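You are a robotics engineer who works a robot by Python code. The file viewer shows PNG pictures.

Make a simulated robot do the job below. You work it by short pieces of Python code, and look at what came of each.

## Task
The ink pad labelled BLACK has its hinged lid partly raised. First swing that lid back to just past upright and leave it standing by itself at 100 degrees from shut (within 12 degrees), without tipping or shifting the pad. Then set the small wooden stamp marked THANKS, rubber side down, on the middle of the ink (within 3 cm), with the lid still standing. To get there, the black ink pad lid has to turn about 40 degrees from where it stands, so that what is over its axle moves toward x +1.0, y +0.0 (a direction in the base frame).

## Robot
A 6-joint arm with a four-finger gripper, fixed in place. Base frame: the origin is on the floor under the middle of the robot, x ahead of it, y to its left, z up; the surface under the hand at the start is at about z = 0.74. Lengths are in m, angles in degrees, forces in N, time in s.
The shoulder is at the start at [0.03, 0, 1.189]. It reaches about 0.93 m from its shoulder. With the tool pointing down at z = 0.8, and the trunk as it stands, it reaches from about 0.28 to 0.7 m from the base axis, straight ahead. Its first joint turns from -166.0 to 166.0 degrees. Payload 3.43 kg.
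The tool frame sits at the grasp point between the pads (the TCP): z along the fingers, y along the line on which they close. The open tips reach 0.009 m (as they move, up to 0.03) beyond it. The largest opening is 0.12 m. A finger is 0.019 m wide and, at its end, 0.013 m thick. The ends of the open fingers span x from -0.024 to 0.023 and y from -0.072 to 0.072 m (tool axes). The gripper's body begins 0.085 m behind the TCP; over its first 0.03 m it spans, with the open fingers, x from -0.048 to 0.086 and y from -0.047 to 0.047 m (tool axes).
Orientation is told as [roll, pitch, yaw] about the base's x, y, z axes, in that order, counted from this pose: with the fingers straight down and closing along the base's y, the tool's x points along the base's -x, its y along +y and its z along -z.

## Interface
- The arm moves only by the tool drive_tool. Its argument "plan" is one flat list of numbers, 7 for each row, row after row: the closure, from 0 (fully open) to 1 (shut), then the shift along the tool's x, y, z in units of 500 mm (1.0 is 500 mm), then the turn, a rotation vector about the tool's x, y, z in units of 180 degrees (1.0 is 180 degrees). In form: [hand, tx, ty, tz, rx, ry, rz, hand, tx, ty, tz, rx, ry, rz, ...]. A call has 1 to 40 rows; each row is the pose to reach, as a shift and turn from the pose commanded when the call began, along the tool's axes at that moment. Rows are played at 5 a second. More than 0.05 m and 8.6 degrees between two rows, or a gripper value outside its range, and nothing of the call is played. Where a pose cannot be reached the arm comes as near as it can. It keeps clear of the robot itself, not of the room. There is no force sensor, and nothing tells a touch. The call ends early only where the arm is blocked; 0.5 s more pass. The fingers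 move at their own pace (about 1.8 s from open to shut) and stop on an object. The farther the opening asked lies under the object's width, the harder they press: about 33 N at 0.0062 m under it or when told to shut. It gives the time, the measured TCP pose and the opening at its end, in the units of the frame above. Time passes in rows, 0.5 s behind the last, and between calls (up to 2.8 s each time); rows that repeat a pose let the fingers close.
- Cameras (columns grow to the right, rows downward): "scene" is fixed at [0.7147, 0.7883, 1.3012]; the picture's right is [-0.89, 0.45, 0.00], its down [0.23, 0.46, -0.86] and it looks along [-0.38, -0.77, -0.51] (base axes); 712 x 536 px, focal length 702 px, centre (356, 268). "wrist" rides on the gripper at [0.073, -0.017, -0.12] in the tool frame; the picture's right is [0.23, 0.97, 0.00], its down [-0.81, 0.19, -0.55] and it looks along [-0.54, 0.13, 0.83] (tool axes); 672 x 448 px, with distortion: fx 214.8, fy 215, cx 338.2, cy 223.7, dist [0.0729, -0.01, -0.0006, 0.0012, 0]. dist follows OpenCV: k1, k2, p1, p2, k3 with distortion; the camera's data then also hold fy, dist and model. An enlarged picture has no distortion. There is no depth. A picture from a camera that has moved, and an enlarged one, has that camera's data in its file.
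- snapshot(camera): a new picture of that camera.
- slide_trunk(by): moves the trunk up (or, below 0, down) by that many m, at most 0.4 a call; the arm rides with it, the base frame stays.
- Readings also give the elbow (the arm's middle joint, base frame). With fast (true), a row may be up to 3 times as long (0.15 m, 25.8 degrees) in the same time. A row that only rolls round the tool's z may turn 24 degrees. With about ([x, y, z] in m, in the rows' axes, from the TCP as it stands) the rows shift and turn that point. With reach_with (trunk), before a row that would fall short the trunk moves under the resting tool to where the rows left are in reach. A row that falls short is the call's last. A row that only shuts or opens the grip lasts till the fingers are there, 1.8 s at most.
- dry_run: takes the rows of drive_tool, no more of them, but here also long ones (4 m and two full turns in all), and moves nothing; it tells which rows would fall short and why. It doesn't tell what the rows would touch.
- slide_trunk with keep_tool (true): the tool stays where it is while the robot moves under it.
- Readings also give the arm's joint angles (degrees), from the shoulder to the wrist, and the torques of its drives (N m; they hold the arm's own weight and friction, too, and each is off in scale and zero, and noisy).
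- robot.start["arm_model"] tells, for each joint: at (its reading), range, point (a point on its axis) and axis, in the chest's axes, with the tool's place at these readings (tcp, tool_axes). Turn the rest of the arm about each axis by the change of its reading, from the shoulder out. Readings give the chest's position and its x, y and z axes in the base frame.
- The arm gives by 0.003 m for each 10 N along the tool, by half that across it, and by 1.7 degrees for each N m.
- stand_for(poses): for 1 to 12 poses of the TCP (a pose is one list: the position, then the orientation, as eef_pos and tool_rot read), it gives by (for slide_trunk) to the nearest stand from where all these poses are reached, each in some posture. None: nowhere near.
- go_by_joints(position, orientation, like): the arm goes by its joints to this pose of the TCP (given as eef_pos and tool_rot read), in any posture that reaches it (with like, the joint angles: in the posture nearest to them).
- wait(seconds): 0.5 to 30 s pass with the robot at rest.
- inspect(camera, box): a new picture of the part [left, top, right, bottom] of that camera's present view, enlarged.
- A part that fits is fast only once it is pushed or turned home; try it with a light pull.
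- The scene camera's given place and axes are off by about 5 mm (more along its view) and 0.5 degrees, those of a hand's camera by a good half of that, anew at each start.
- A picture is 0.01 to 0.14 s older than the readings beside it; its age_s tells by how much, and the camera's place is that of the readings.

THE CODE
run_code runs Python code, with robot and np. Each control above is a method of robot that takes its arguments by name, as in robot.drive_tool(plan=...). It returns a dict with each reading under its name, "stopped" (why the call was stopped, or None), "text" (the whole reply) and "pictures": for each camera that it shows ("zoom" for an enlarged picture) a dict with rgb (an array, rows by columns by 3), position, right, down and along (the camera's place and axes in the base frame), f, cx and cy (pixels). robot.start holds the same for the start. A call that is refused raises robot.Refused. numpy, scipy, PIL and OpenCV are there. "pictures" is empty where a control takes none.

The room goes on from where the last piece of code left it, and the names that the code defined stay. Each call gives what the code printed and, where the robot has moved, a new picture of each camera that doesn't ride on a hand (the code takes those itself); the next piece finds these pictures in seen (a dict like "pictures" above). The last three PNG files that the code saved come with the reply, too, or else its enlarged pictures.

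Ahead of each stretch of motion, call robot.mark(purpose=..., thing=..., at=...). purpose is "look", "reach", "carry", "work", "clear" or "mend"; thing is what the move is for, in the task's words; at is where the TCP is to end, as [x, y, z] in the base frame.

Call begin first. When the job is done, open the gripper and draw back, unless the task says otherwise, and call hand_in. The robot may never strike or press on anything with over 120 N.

Request:
begin()

```text
The code runs in /workdir/runs/start0.
time: 0.0
eef_pos: [0.3177, 0.3101, 1.0216]
tool_rot: [0.0, 0.0, -0.1]
gripper_width: 0.1196
joint angles: [-47.3, 25.1, 0.0, 114.5, -0.1, 40.4, 47.3]
joint torques: [1.01, -13.9, 0.39, -7.39, 0.03, 0.01, -0.01]
elbow: [0.1563, 0.1349, 1.4927]
trunk travel left (down, up): [-0.1, 0.34]
chest position: [0.001, -0.0002, 1.188]
chest axes: [[1.0, -0.0002, 0.0], [0.0002, 1.0, 0.0], [0.0, 0.0, 1.0]]
at 0 s; pictures: scene
```

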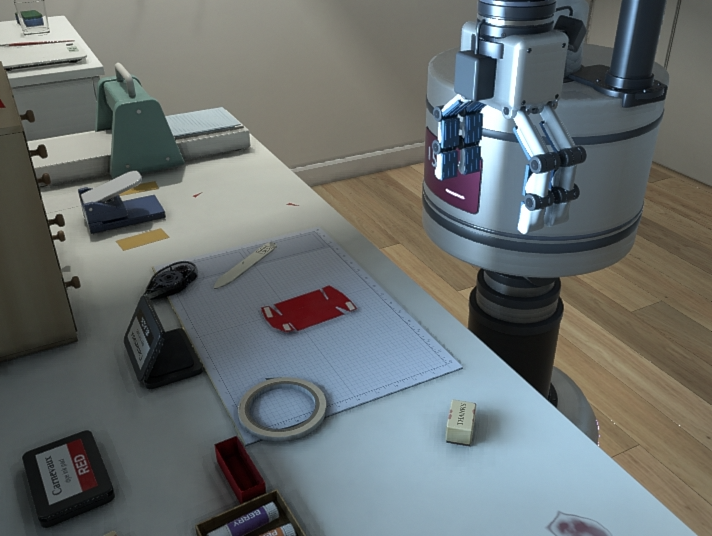

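```python
from PIL import Image
print(robot.start.keys())
print(robot.start['arm_model'])
s=robot.start['pictures']['scene']
print({k:v for k,v in s.items() if k!='rgb'})
z1=robot.inspect(camera='scene',box=[100,270,240,400])
print(z1['text'])
Z1=z1['pictures']['zoom']; print({k:v for k,v in Z1.items() if k!='rgb'},Z1['rgb'].shape)
z2=robot.inspect(camera='scene',box=[415,380,515,460])
Z2=z2['pictures']['zoom']; print({k:v for k,v in Z2.items() if k!='rgb'},Z2['rgb'].shape)
w=robot.snapshot(camera='wrist')
W0=w['pictures']['wrist'];print({k:v for k,v in W0.items() if k!='rgb'})
Image.fromarray(Z1['rgb']).save('z1.png');Image.fromarray(Z2['rgb']).save('z2.png');Image.fromarray(W0['rgb']).save('w0.png')
```

```text
dict_keys(['stopped', 'text', 'time', 'eef_pos', 'tool_rot', 'gripper_width', 'joint angles', 'joint torques', 'elbow', 'trunk travel left (down, up)', 'chest position', 'chest axes', 'pictures', 'arm_model'])
{'at': [-47.25, 25.09, 0.0, 114.53, -0.07, 40.37, 47.32], 'range': [[-164.0, 164.0], [-84.0, 118.0], [0.0, 0.0], [2.0, 147.0], [-164.0, 164.0], [-115.0, 115.0], [-172.0, 172.0]], 'point': [[0.03, 0.0, -0.1637], [0.03, 0.0, 0.0], [0.0605, 0.033, 0.0961], [0.1545, 0.1347, 0.3045], [0.2196, 0.2051, 0.2489], [0.3172, 0.3107, 0.0799], [0.3172, 0.3107, 0.0099]], 'axis': [[0.0, 0.0, -1.0], [-0.7344, 0.6788, 0.0], [0.0, 0.0, 0.0], [-0.7344, 0.6788, 0.0], [0.4397, 0.4757, -0.7618], [-0.735, 0.6781, -0.0008], [0.0006, -0.0005, -1.0]], 'slides': [False, False, False, False, False, False, False], 'tcp': [0.3173, 0.3106, -0.1681], 'tool_axes': [[-1.0, 0.0003, -0.0006], [0.0003, 1.0, -0.0005], [0.0006, -0.0005, -1.0]]}
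{'position': array([0.7147, 0.7883, 1.3012]), 'right': array([-0.8944,  0.4472,  0.    ]), 'down': array([ 0.2293,  0.4585, -0.8586]), 'along': array([-0.384 , -0.768 , -0.5126]), 'f': 701.9, 'cx': 356.0, 'cy': 268.0, 'age_s': 0.085}
4.12 times; it has an f, cx and cy of its own
{'position': array([0.7147, 0.7883, 1.3012]), 'right': array([-0.8944,  0.4472,  0.    ]), 'down': array([ 0.2293,  0.4585, -0.8586]), 'along': array([-0.384 , -0.768 , -0.5126]), 'f': 2894.1, 'cx': 1122.9, 'cy': -8.2, 'age_s': 0.085} (536, 712, 3)
{'position': array([0.7147, 0.7883, 1.3012]), 'right': array([-0.8944,  0.4472,  0.    ]), 'down': array([ 0.2293,  0.4585, -0.8586]), 'along': array([-0.384 , -0.768 , -0.5126]), 'f': 4702.9, 'cx': -374.3, 'cy': -750.4, 'age_s': 0.085} (536, 712, 3)
{'position': array([0.2442, 0.2937, 1.1402]), 'right': array([-2.291e-01,  9.734e-01, -3.000e-04]), 'down': array([0.8114, 0.191 , 0.5523]), 'along': array([ 0.5377,  0.1263, -0.8336]), 'f': 214.8, 'cx': 338.2, 'cy': 223.7, 'fy': 215.0, 'dist': array([ 0.0729, -0.01  , -0.0006,  0.0012,  0.    ]), 'model': 'radial', 'age_s': 0.033}
at 0 s; pictures: z1.png, z2.png, w0.png
```

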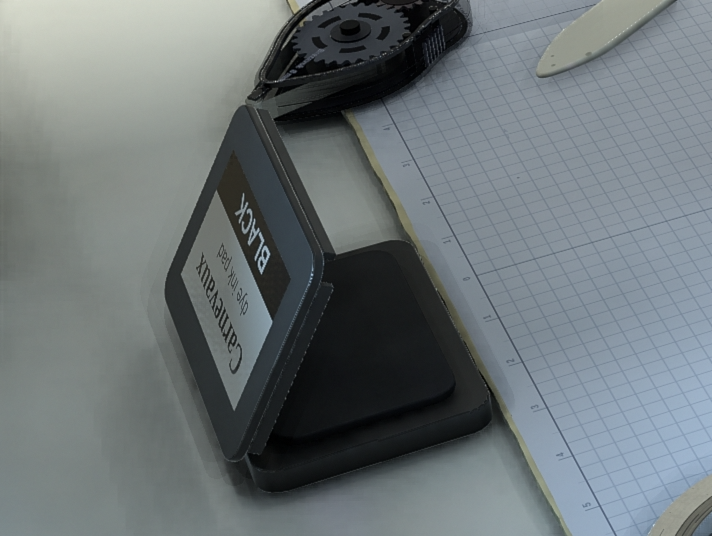

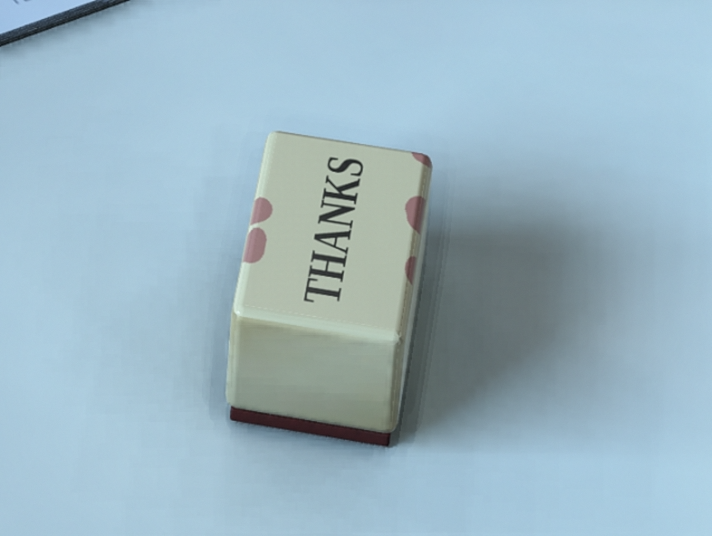

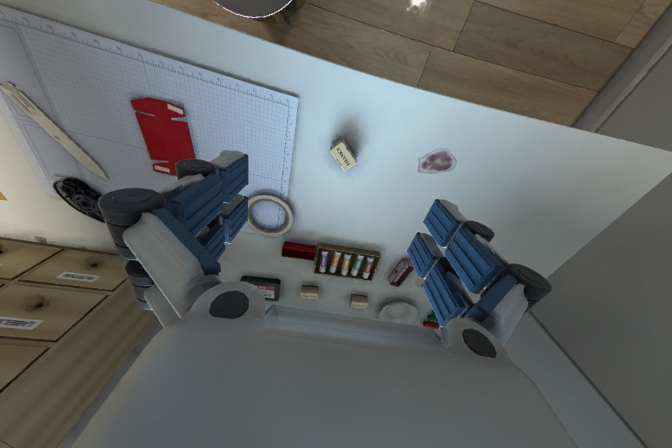

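```python
import cv2
from scipy.spatial.transform import Rotation as Rot
from scipy.optimize import least_squares
np.set_printoptions(precision=4,suppress=True)
def ray(c,u,v):
    x=(u-c['cx'])/c['f']; y=(v-c['cy'])/c.get('fy',c['f'])
    if 'dist' in c and c['dist'] is not None:
        K=np.array([[c['f'],0,c['cx']],[0,c['fy'],c['cy']],[0,0,1]])
        x,y=cv2.undistortPointsIter(np.array([[[u,v]]],float),K,np.array(c['dist'],float),None,None,(3,100,1e-9))[0,0]
    d=np.array(c['right'])*x+np.array(c['down'])*y+np.array(c['along'])
    return np.array(c['position']),d/np.linalg.norm(d)
def onz(c,u,v,z):
    p,d=ray(c,u,v); return p+d*(z-p[2])/d[2]
def proj(c,P):
    P=np.atleast_2d(P)-np.array(c['position'])
    X=np.stack([P@np.array(c['right']),P@np.array(c['down']),P@np.array(c['along'])],1)
    if 'dist' in c and c['dist'] is not None:
        K=np.array([[c['f'],0,c['cx']],[0,c['fy'],c['cy']],[0,0,1]])
        return cv2.projectPoints(X,np.zeros(3),np.zeros(3),K,np.array(c['dist'],float))[0][:,0]
    return np.stack([c['f']*X[:,0]/X[:,2]+c['cx'],c['f']*X[:,1]/X[:,2]+c['cy']],1)
def tri(obs):
    A=np.zeros((3,3));b=np.zeros(3)
    rs=[ray(*o) for o in obs]
    for p,d in rs:
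        M=np.eye(3)-np.outer(d,d);A+=M;b+=M@p
    X=np.linalg.solve(A,b)
    return X,[np.linalg.norm(np.cross(X-p,d)) for p,d in rs]
def bright(c,name,g=0.55,sc=1):
    im=(255*(c['rgb']/255.)**g).astype(np.uint8)
    if sc!=1: im=cv2.resize(im,None,fx=sc,fy=sc,interpolation=cv2.INTER_CUBIC)
    Image.fromarray(im).save(name)
for n,(u,v) in dict(a=(232,420),b=(388,446)).items(): print(n,onz(Z2,u,v,0.74))
for n,(u,v) in dict(a=(268,490),b=(488,428),c=(408,258)).items(): print(n,onz(Z1,u,v,0.74))
bright(Z1,'z1b.png',0.5,2)
z=robot.inspect(camera='wrist',box=[300,115,390,190]);WZ1=z['pictures']['zoom'];bright(WZ1,'wz1.png',1)
print(z['text'])
```

```text
a [0.373  0.3276 0.74  ]
b [0.3534 0.3439 0.74  ]
a [0.6464 0.0905 0.74  ]
b [0.5808 0.0916 0.74  ]
c [ 0.58   -0.0051  0.74  ]
6.11 times; it has an f, cx and cy of its own
at 0 s; pictures: z1b.png, wz1.png
```

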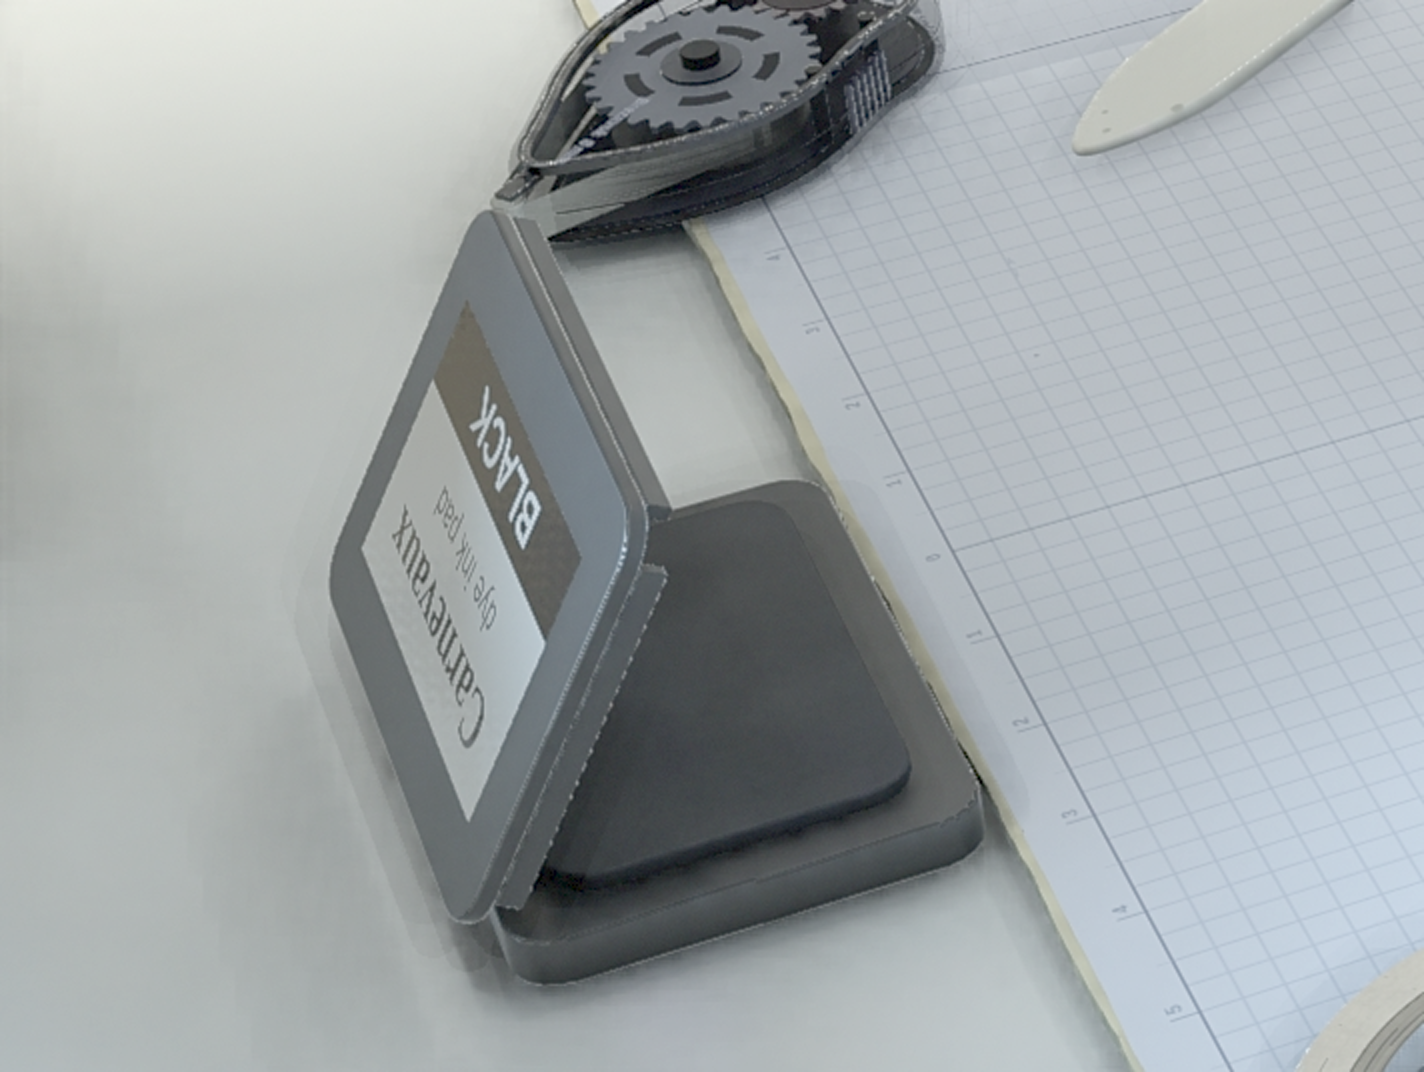

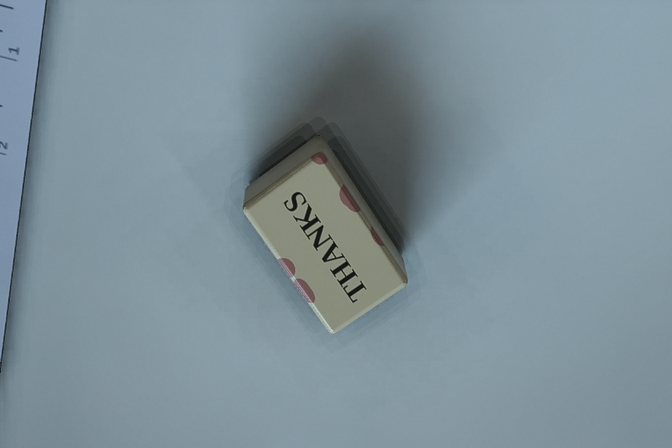

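```python
pairs=[((272,131),(243,208)),((431,156),(321,151)),((233,311),(332,334)),((402,338),(408,283))]
ST=[]
for a,b in pairs:
    X,e=tri([(Z2,*a),(WZ1,*b)]);ST.append(X);print(X,e)
ST=np.array(ST);print(ST.mean(0),np.linalg.norm(ST[0]-ST[1]),np.linalg.norm(ST[0]-ST[2]),np.linalg.norm(ST[2]-ST[3]),np.linalg.norm(ST[1]-ST[3]))
A1=robot.inspect(camera='scene',box=[400,330,480,390])['pictures']['zoom'];bright(A1,'a1.png',1)
A2=robot.inspect(camera='wrist',box=[250,70,330,130])['pictures']['zoom'];bright(A2,'a2.png',0.8)
A3=robot.inspect(camera='wrist',box=[30,130,230,300])['pictures']['zoom'];bright(A3,'a3.png',0.6)
```

```text
[0.3458 0.3    0.7683] [np.float64(0.0031568442717035436), np.float64(0.0031568442717036303)]
[0.3259 0.3175 0.7691] [np.float64(0.0030609140256693474), np.float64(0.0030609140256693443)]
[0.3751 0.333  0.7683] [np.float64(0.0029787359397039624), np.float64(0.002978735939703932)]
[0.355  0.3506 0.7692] [np.float64(0.002711842559286535), np.float64(0.002711842559286546)]
[0.3505 0.3252 0.7687] 0.02650678128996783 0.04416975959364518 0.026715427998932697 0.04407660654644582
at 0 s; pictures: a1.png, a2.png, a3.png
```

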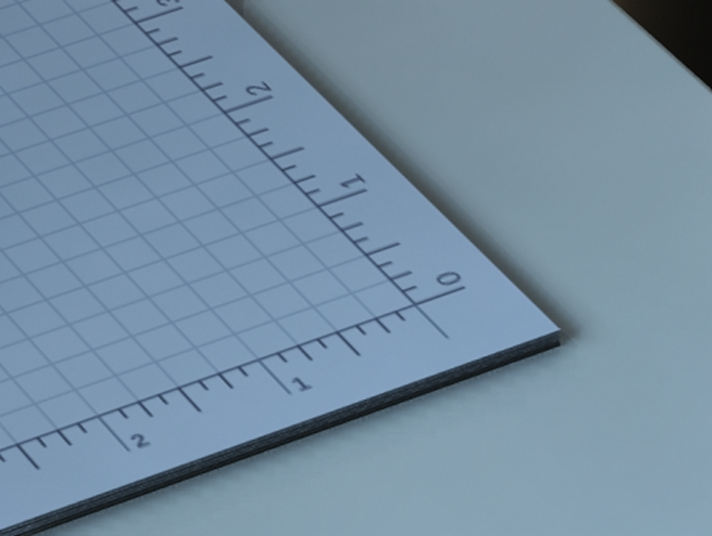

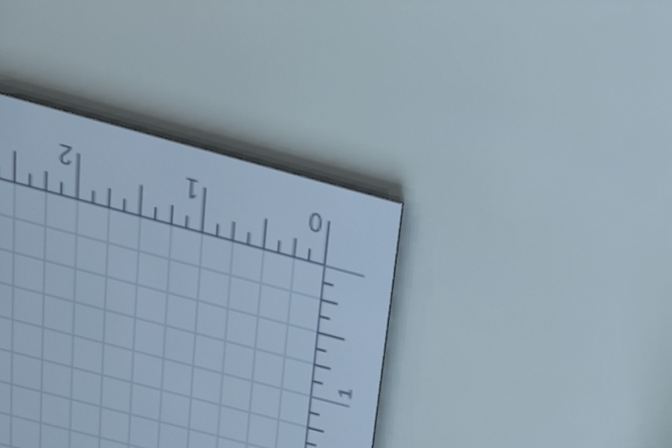

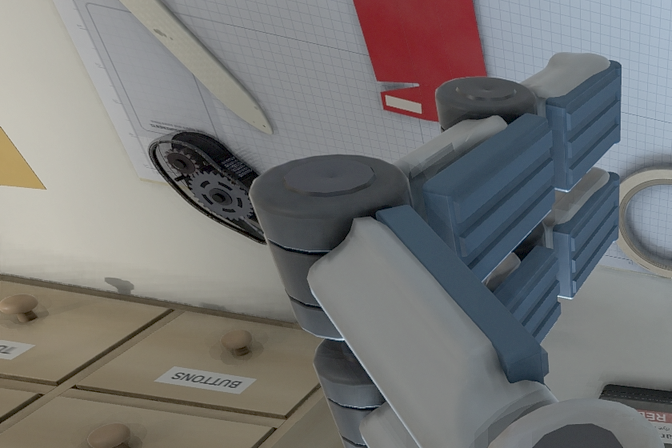

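```python
for a,b in [((560,331),(403,202)),((414,302),(325,265)),((262,360),(313,399))]:
    print(tri([(A1,*a),(A2,*b)]), onz(A1,*a,0.743), onz(A2,*b,0.743))
print(tri([(Z1,537,75),(A3,271,133)]), onz(Z1,537,75,0.745),onz(A3,271,133,0.745))
print(tri([(Z1,350,26),(A3,225,197)]), onz(Z1,350,26,0.755),onz(A3,225,197,0.755))
B1=robot.inspect(camera='scene',box=[115,290,215,395])['pictures']['zoom'];bright(B1,'b1.png',0.5,2)
B2=robot.inspect(camera='scene',box=[10,420,130,535])['pictures']['zoom'];bright(B2,'b2.png',0.5,1)
B3=robot.inspect(camera='scene',box=[410,0,620,260])['pictures']['zoom'];bright(B3,'b3.png',0.8,2)
```

```text
(array([0.2864, 0.237 , 0.7476]), [np.float64(0.003941657831117996), np.float64(0.003941657831118019)]) [0.285  0.2289 0.743 ] [0.284  0.2392 0.743 ]
(array([0.3013, 0.2227, 0.7477]), [np.float64(0.0039700032491548605), np.float64(0.003970003249154935)]) [0.2999 0.2142 0.743 ] [0.2992 0.2248 0.743 ]
(array([0.3272, 0.2232, 0.7472]), [np.float64(0.0034493460124905935), np.float64(0.003449346012490568)]) [0.326  0.2156 0.743 ] [0.3256 0.2251 0.743 ]
(array([ 0.5085, -0.0941,  0.7374]), [np.float64(0.0026872925471374217), np.float64(0.0026872925471375566)]) [ 0.5114 -0.0868  0.745 ] [ 0.5013 -0.0834  0.745 ]
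(array([ 0.5648, -0.1318,  0.752 ]), [np.float64(0.0034709382371295224), np.float64(0.0034709382371293815)]) [ 0.5659 -0.1333  0.755 ] [ 0.5591 -0.1237  0.755 ]
at 0 s; pictures: b1.png, b2.png, b3.png
```

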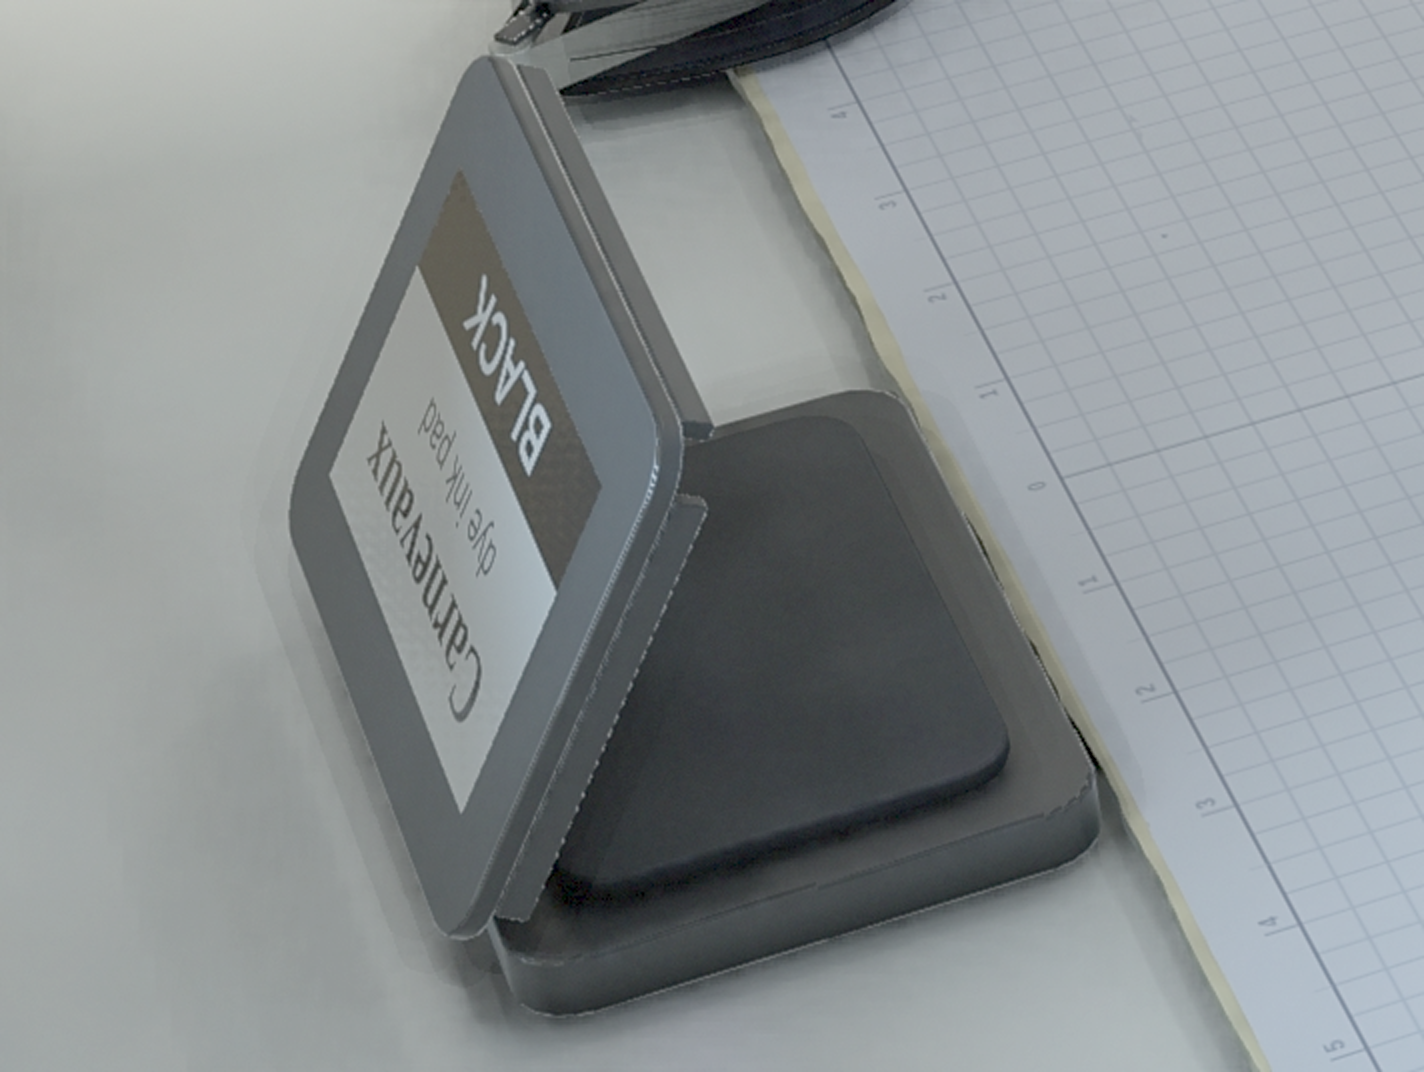

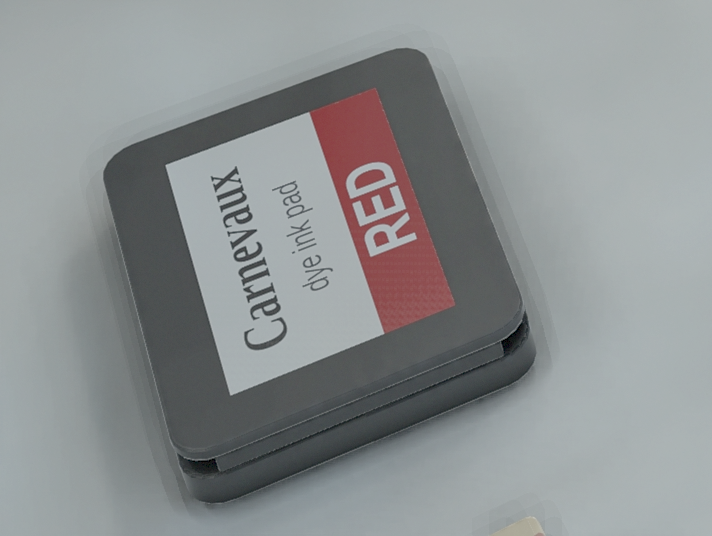

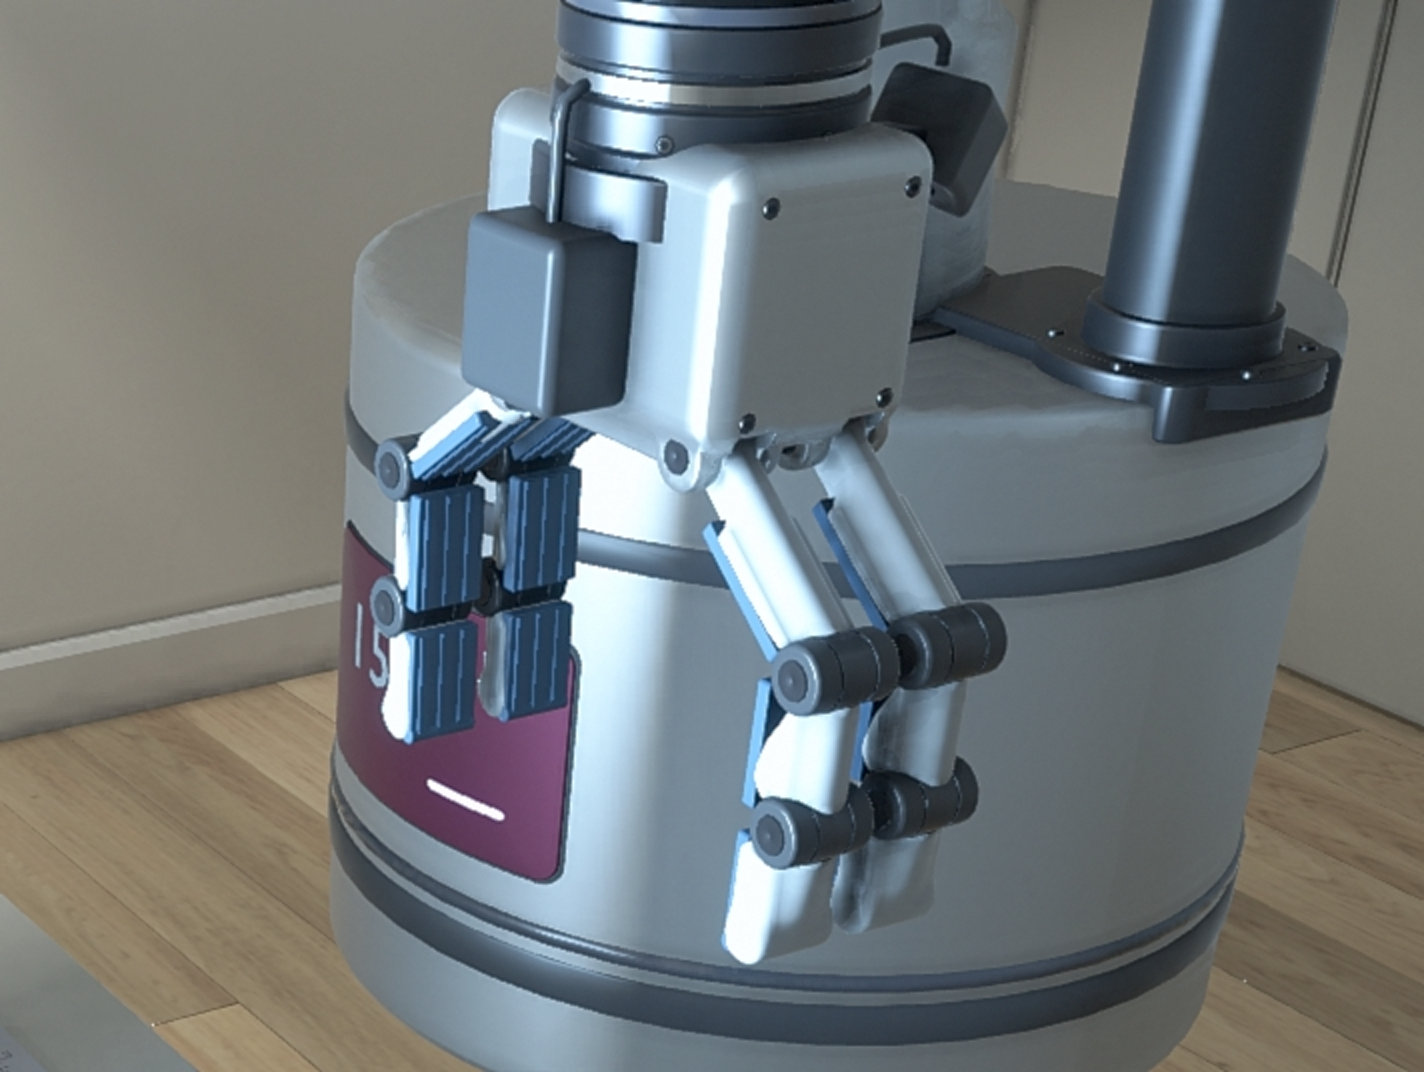

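```python
def h(p): return ((p[0]+0.5)/2-0.5,(p[1]+0.5)/2-0.5)
zt=0.74
for nm,pts,z in [('bottom near',[(570,1015),(1060,868)],zt),('top near',[(560,963),(1050,818)],zt+.008),('top front',[(915,420),(1090,765)],zt+.008),('top far',[(715,425),(850,392)],zt+.008),('ink near',[(620,885),(975,780)],zt+.012),('ink front',[(865,445),(1005,730)],zt+.012),('ink far',[(690,445),(800,417)],zt+.012)]:
    print(nm,[onz(B1,*h(p),z) for p in pts])
R_=[onz(B2,*p,zt+0.018) for p in [(377,88),(455,305),(230,396),(165,165)]]
print(R_,[np.linalg.norm(R_[i]-R_[(i+1)%4]) for i in range(4)])
for p in [(150,135),(380,55),(430,70),(520,300),(490,335),(210,445),(172,435),(105,190)]: print(p,onz(B2,*p,zt+.018))
lab=np.array([h(p) for p in [(460,170),(601,489),(461,815),(329,472)]])
def lidpts(q):
    x,y,z,yaw,ang,a,b=q
    ey=np.array([-np.sin(yaw),np.cos(yaw),0]);ex=np.array([np.cos(yaw),np.sin(yaw),0])
    up=-ex*np.cos(ang)+np.array([0,0,1])*np.sin(ang)
    c=np.array([x,y,z])
    return np.array([c+up*b-ey*a,c+up*b+ey*a,c-up*b+ey*a,c-up*b-ey*a])
for a in [0.034,0.035,0.036,0.037,0.038]:
    r=least_squares(lambda q:(proj(B1,lidpts(np.r_[q[:5],a,q[5]]))-lab).ravel(),[0.63,0.04,0.79,0,1.0,0.025])
    print(a,r.x[:3],np.degrees(r.x[3:5]),r.x[5],np.abs(r.fun).max())
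```

```text
bottom near [array([0.6441, 0.0928, 0.74  ]), array([0.5847, 0.0922, 0.74  ])]
top near [array([0.6441, 0.0928, 0.748 ]), array([0.585 , 0.0923, 0.748 ])]
top front [array([0.5784, 0.0043, 0.748 ]), array([0.5779, 0.0846, 0.748 ])]
top far [array([ 0.6021, -0.0063,  0.748 ]), array([ 0.5844, -0.0057,  0.748 ])]
ink near [array([0.6351, 0.0868, 0.752 ]), array([0.5921, 0.0862, 0.752 ])]
ink front [array([0.5866, 0.0125, 0.752 ]), array([0.5863, 0.0784, 0.752 ])]
ink far [array([0.6068, 0.0024, 0.752 ]), array([0.5926, 0.0026, 0.752 ])]
[array([0.7315, 0.1623, 0.758 ]), array([0.7261, 0.2367, 0.758 ]), array([0.7717, 0.241 , 0.758 ]), array([0.7775, 0.166 , 0.758 ])] [np.float64(0.07464885602398194), np.float64(0.045812954276625725), np.float64(0.07516487060146165), np.float64(0.04608245957553212)]
(150, 135) [0.7796 0.1547 0.758 ]
(380, 55) [0.7294 0.1515 0.758 ]
(430, 70) [0.7197 0.1617 0.758 ]
(520, 300) [0.7134 0.2415 0.758 ]
(490, 335) [0.7208 0.2485 0.758 ]
(210, 445) [0.7767 0.2523 0.758 ]
(172, 435) [0.7834 0.2462 0.758 ]
(105, 190) [0.7901 0.1681 0.758 ]
0.034 [0.6469 0.1142 0.8332] [ 0.4557 60.4869] 0.020505435271545303 0.9809713453720548
0.035 [0.6449 0.0943 0.8194] [ 0.4557 60.4869] 0.02110853628424778 0.9809714008522548
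0.036 [0.6429 0.0745 0.8056] [ 0.4557 60.4869] 0.02171163732652332 0.9809714247088692
0.037 [0.6409 0.0547 0.7919] [ 0.4557 60.4869] 0.022314738365940216 0.9809714514391175
0.038 [0.639  0.0349 0.7781] [ 0.4557 60.4869] 0.022917839401777808 0.980971403104391
at 0 s; pictures: none, as the robot has not moved
```

```python
S0=robot.start['pictures']['scene']
print('cabinet corner',onz(S0,77,340,0.74),onz(S0,0,362,0.74))
R0=np.diag([-1.,1,-1])
def RR(rpy): return Rot.from_euler('xyz',rpy,degrees=True).as_matrix()@R0
state=dict(p=np.array(robot.start['eef_pos']),R=RR(robot.start['tool_rot']),g=0.0)
def rows_for(poses):
    out=[]
    for g,p,R in poses:
        t=state['R'].T@(np.array(p)-state['p'])/0.5
        r=Rot.from_matrix(state['R'].T@R).as_rotvec()/np.pi
        out+= [float(g),*map(float,t),*map(float,r)]
    return out
def show(r):
    print({k:r[k] for k in ['stopped','time','eef_pos','tool_rot','gripper_width','joint angles','joint torques','chest position']})
def drive(poses):
    r=robot.drive_tool(plan=rows_for(poses))
    show(r)
    if r['stopped'] is None:
        state.update(p=np.array(poses[-1][1],float),R=poses[-1][2],g=poses[-1][0])
    else: print(r['text'])
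    state['last']=r
    return r
from scipy.interpolate import BPoly
def bez(ctrl,R1,g1,n,gspan=(0,1),rspan=(0,1),ease=True):
    C=np.array([state['p']]+[np.array(c,float) for c in ctrl])
    B=BPoly(C[:,None,:],[0,1]); tt=np.linspace(0,1,400); P=B(tt)
    s=np.r_[0,np.cumsum(np.linalg.norm(np.diff(P,axis=0),axis=1))]; s/=s[-1]
    rv=Rot.from_matrix(R1@state['R'].T).as_rotvec()
    out=[]
    for i in range(1,n+1):
        u=i/n; e=(0.5-0.5*np.cos(np.pi*u))*0.75+0.25*u if ease else u
        p=B(np.interp(e,s,tt))
        fr=np.clip((e-rspan[0])/(rspan[1]-rspan[0]),0,1); fg=np.clip((u-gspan[0])/(gspan[1]-gspan[0]),0,1)
        out.append((state['g']+(g1-state['g'])*fg,p,Rot.from_rotvec(rv*fr).as_matrix()@state['R']))
    st=[np.linalg.norm(a[1]-b) for a,b in zip(out,[state['p']]+[o[1] for o in out])]
    print('max step',max(st))
    return out
Rd=RR([0,0,0])
print(robot.dry_run(plan=rows_for([(0.85,p,Rd) for p in [(0.495,0.145,0.91),(0.575,0.047,0.83),(0.62,0.047,0.845),(0.645,0.047,0.84),(0.55,0.1,0.88)]]+[(0.5,(0.35,0.325,0.775),RR([0,0,48])),(0.5,(0.612,0.047,0.79),Rd)]))['text'])
C1=robot.inspect(camera='scene',box=[0,60,260,400])['pictures']['zoom'];bright(C1,'c1.png',0.6,1.5)
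```

```text
cabinet corner [ 0.7101 -0.0514  0.74  ] [ 0.8044 -0.0464  0.74  ]
every row is in reach
at 0 s; pictures: scene, c1.png
```

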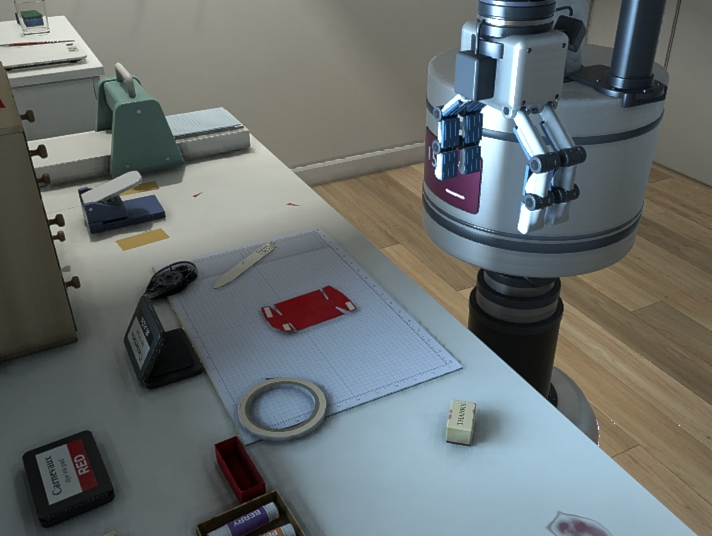

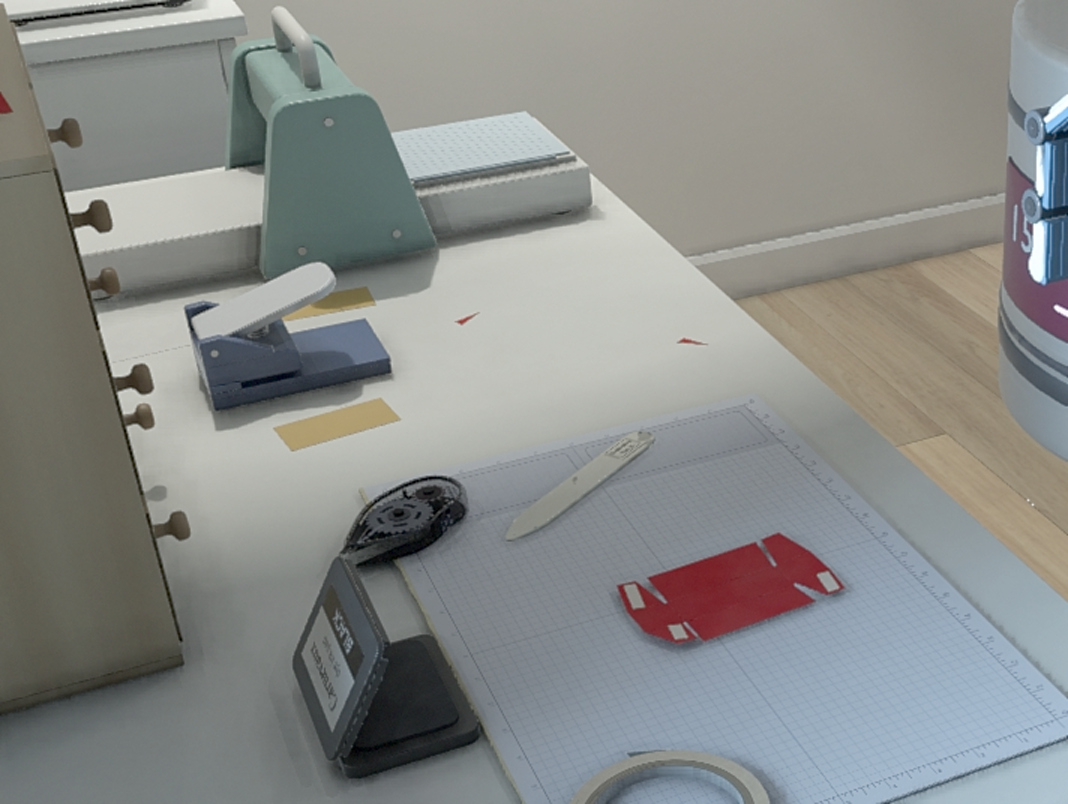

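```python
robot.mark(purpose='reach',thing='black ink pad lid',at=[0.495,0.145,0.915])
r=drive(bez([(0.495,0.145,0.915)],Rd,0.85,9))
W1=robot.snapshot(camera='wrist')['pictures']['wrist'];bright(W1,'w1.png',0.7,2)
pp=proj(W1,[(0.578,-0.006,0.74),(0.578,0.1,0.74),(0.62,-0.006,0.82),(0.62,0.1,0.82)]);print(pp)
lo=pp.min(0)-15;hi=pp.max(0)+15
D1=robot.inspect(camera='wrist',box=[int(lo[0]),int(lo[1]),int(hi[0]),int(hi[1])])['pictures']['zoom'];bright(D1,'d1.png',0.5,2)
```

```text
max step 0.04182352721239577
{'stopped': None, 'time': 2.4, 'eef_pos': [0.4945, 0.1447, 0.9147], 'tool_rot': [0.1, -0.1, 0.0], 'gripper_width': 0.018, 'joint angles': [-17.3, 44.6, 0.0, 101.8, 0.0, 33.4, 17.2], 'joint torques': [0.83, -17.29, 0.59, -6.22, -0.07, -0.07, 0.02], 'chest position': [0.0008, -0.0001, 1.1881]}
[[221.3421 179.4627]
 [296.3362 195.615 ]
 [193.3986 236.5116]
 [282.2671 251.323 ]]
at 2 s; pictures: scene, w1.png, d1.png
```

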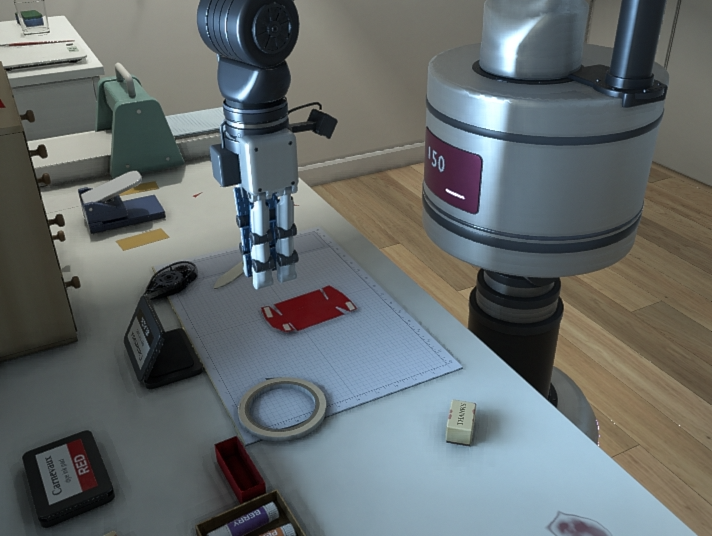

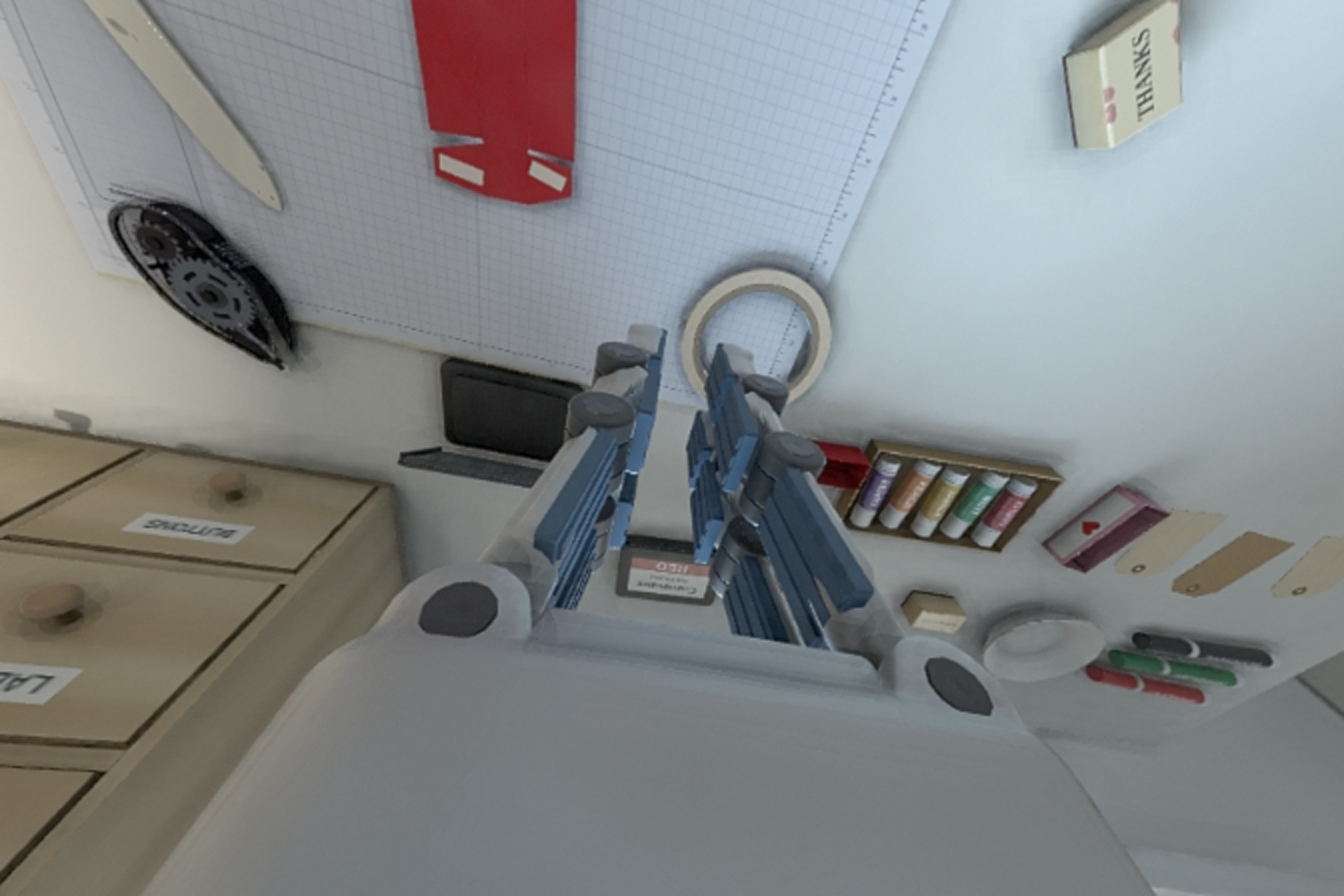

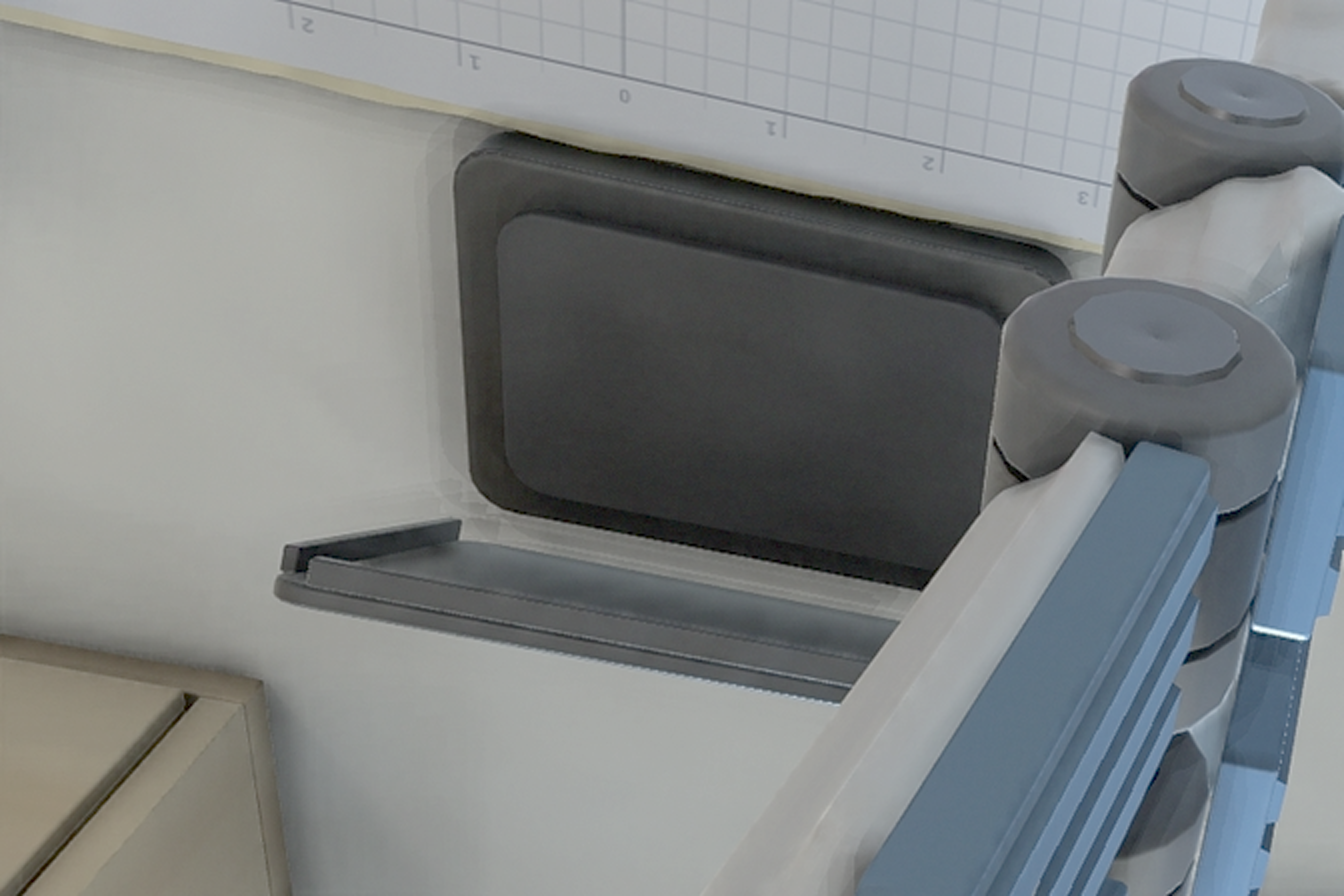

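```python
E1=robot.inspect(camera='scene',box=[230,215,320,300])['pictures']['zoom'];bright(E1,'e1.png',0.8,1.5)
E2=robot.inspect(camera='wrist',box=[290,150,400,295])['pictures']['zoom'];bright(E2,'e2.png',0.7,2)
E3=robot.inspect(camera='wrist',box=[515,0,610,85])['pictures']['zoom'];bright(E3,'e3.png',1,1)
P1=np.array(state['last']['eef_pos'])
```

```text
at 2 s; pictures: e1.png, e2.png, e3.png
```

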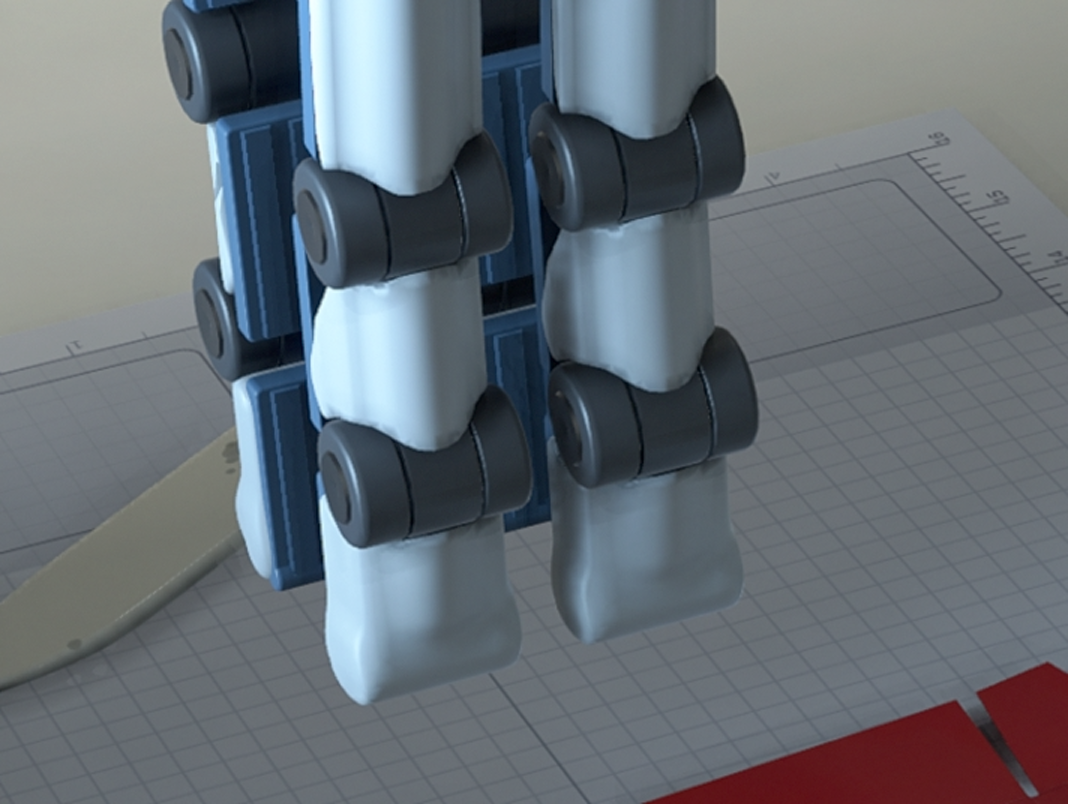

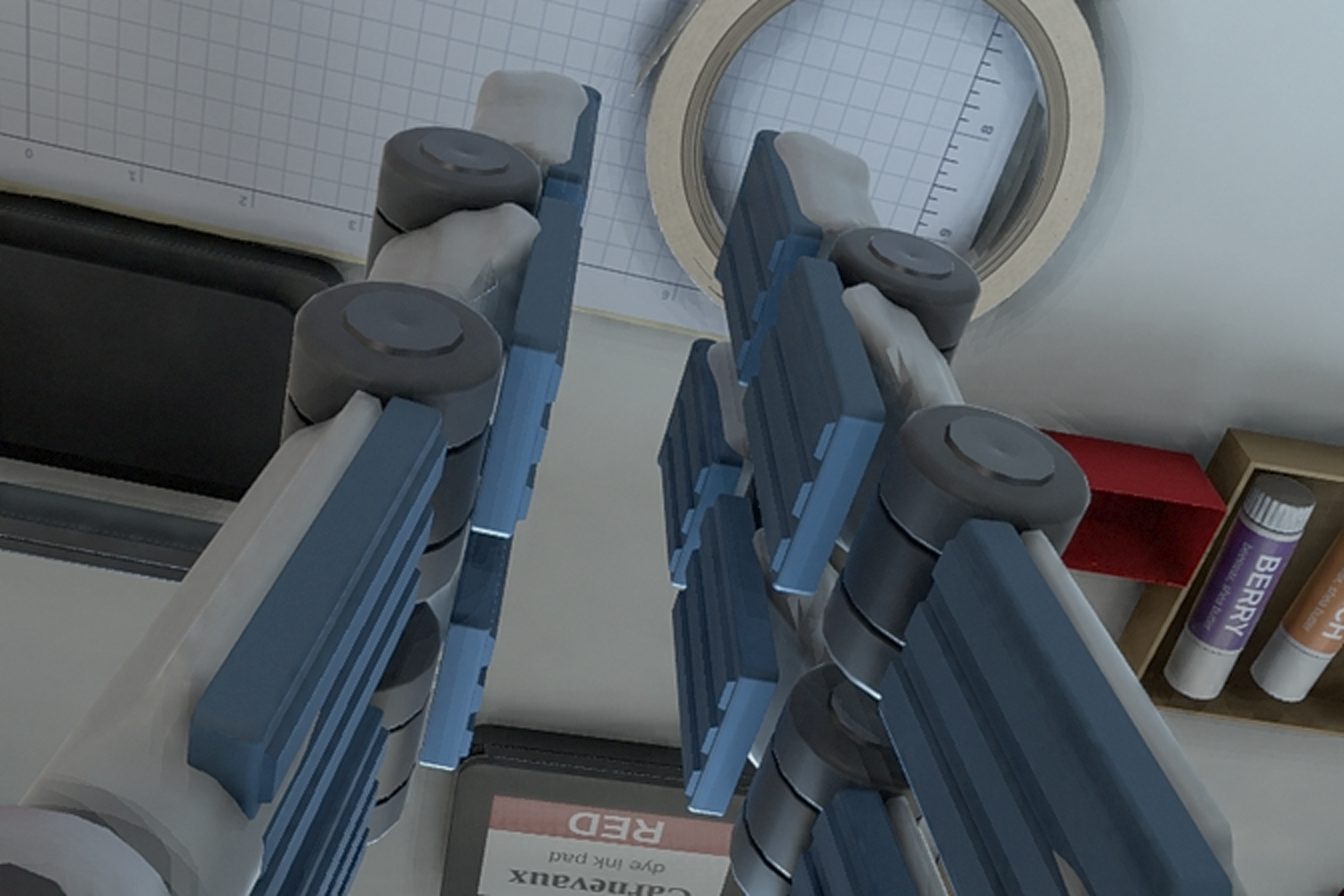

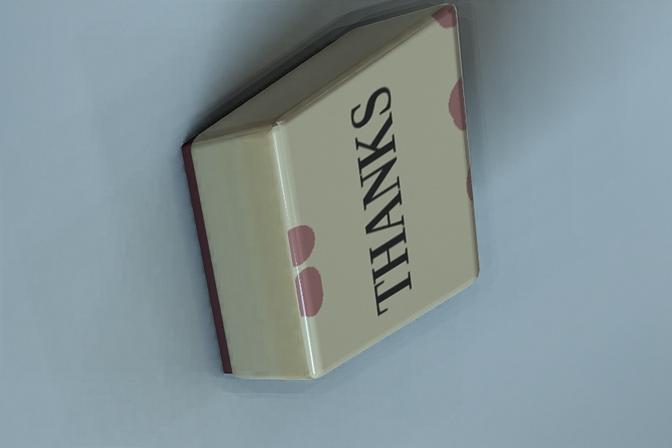

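```python
F1=robot.inspect(camera='scene',box=[250,275,365,345])['pictures']['zoom'];bright(F1,'f1.png',0.8,1)
F2=robot.inspect(camera='wrist',box=[195,40,305,115])['pictures']['zoom'];bright(F2,'f2.png',0.8,1)
F3=robot.inspect(camera='wrist',box=[70,80,170,190])['pictures']['zoom'];bright(F3,'f3.png',0.7,1)
```

```text
at 2 s; pictures: f1.png, f2.png, f3.png
```

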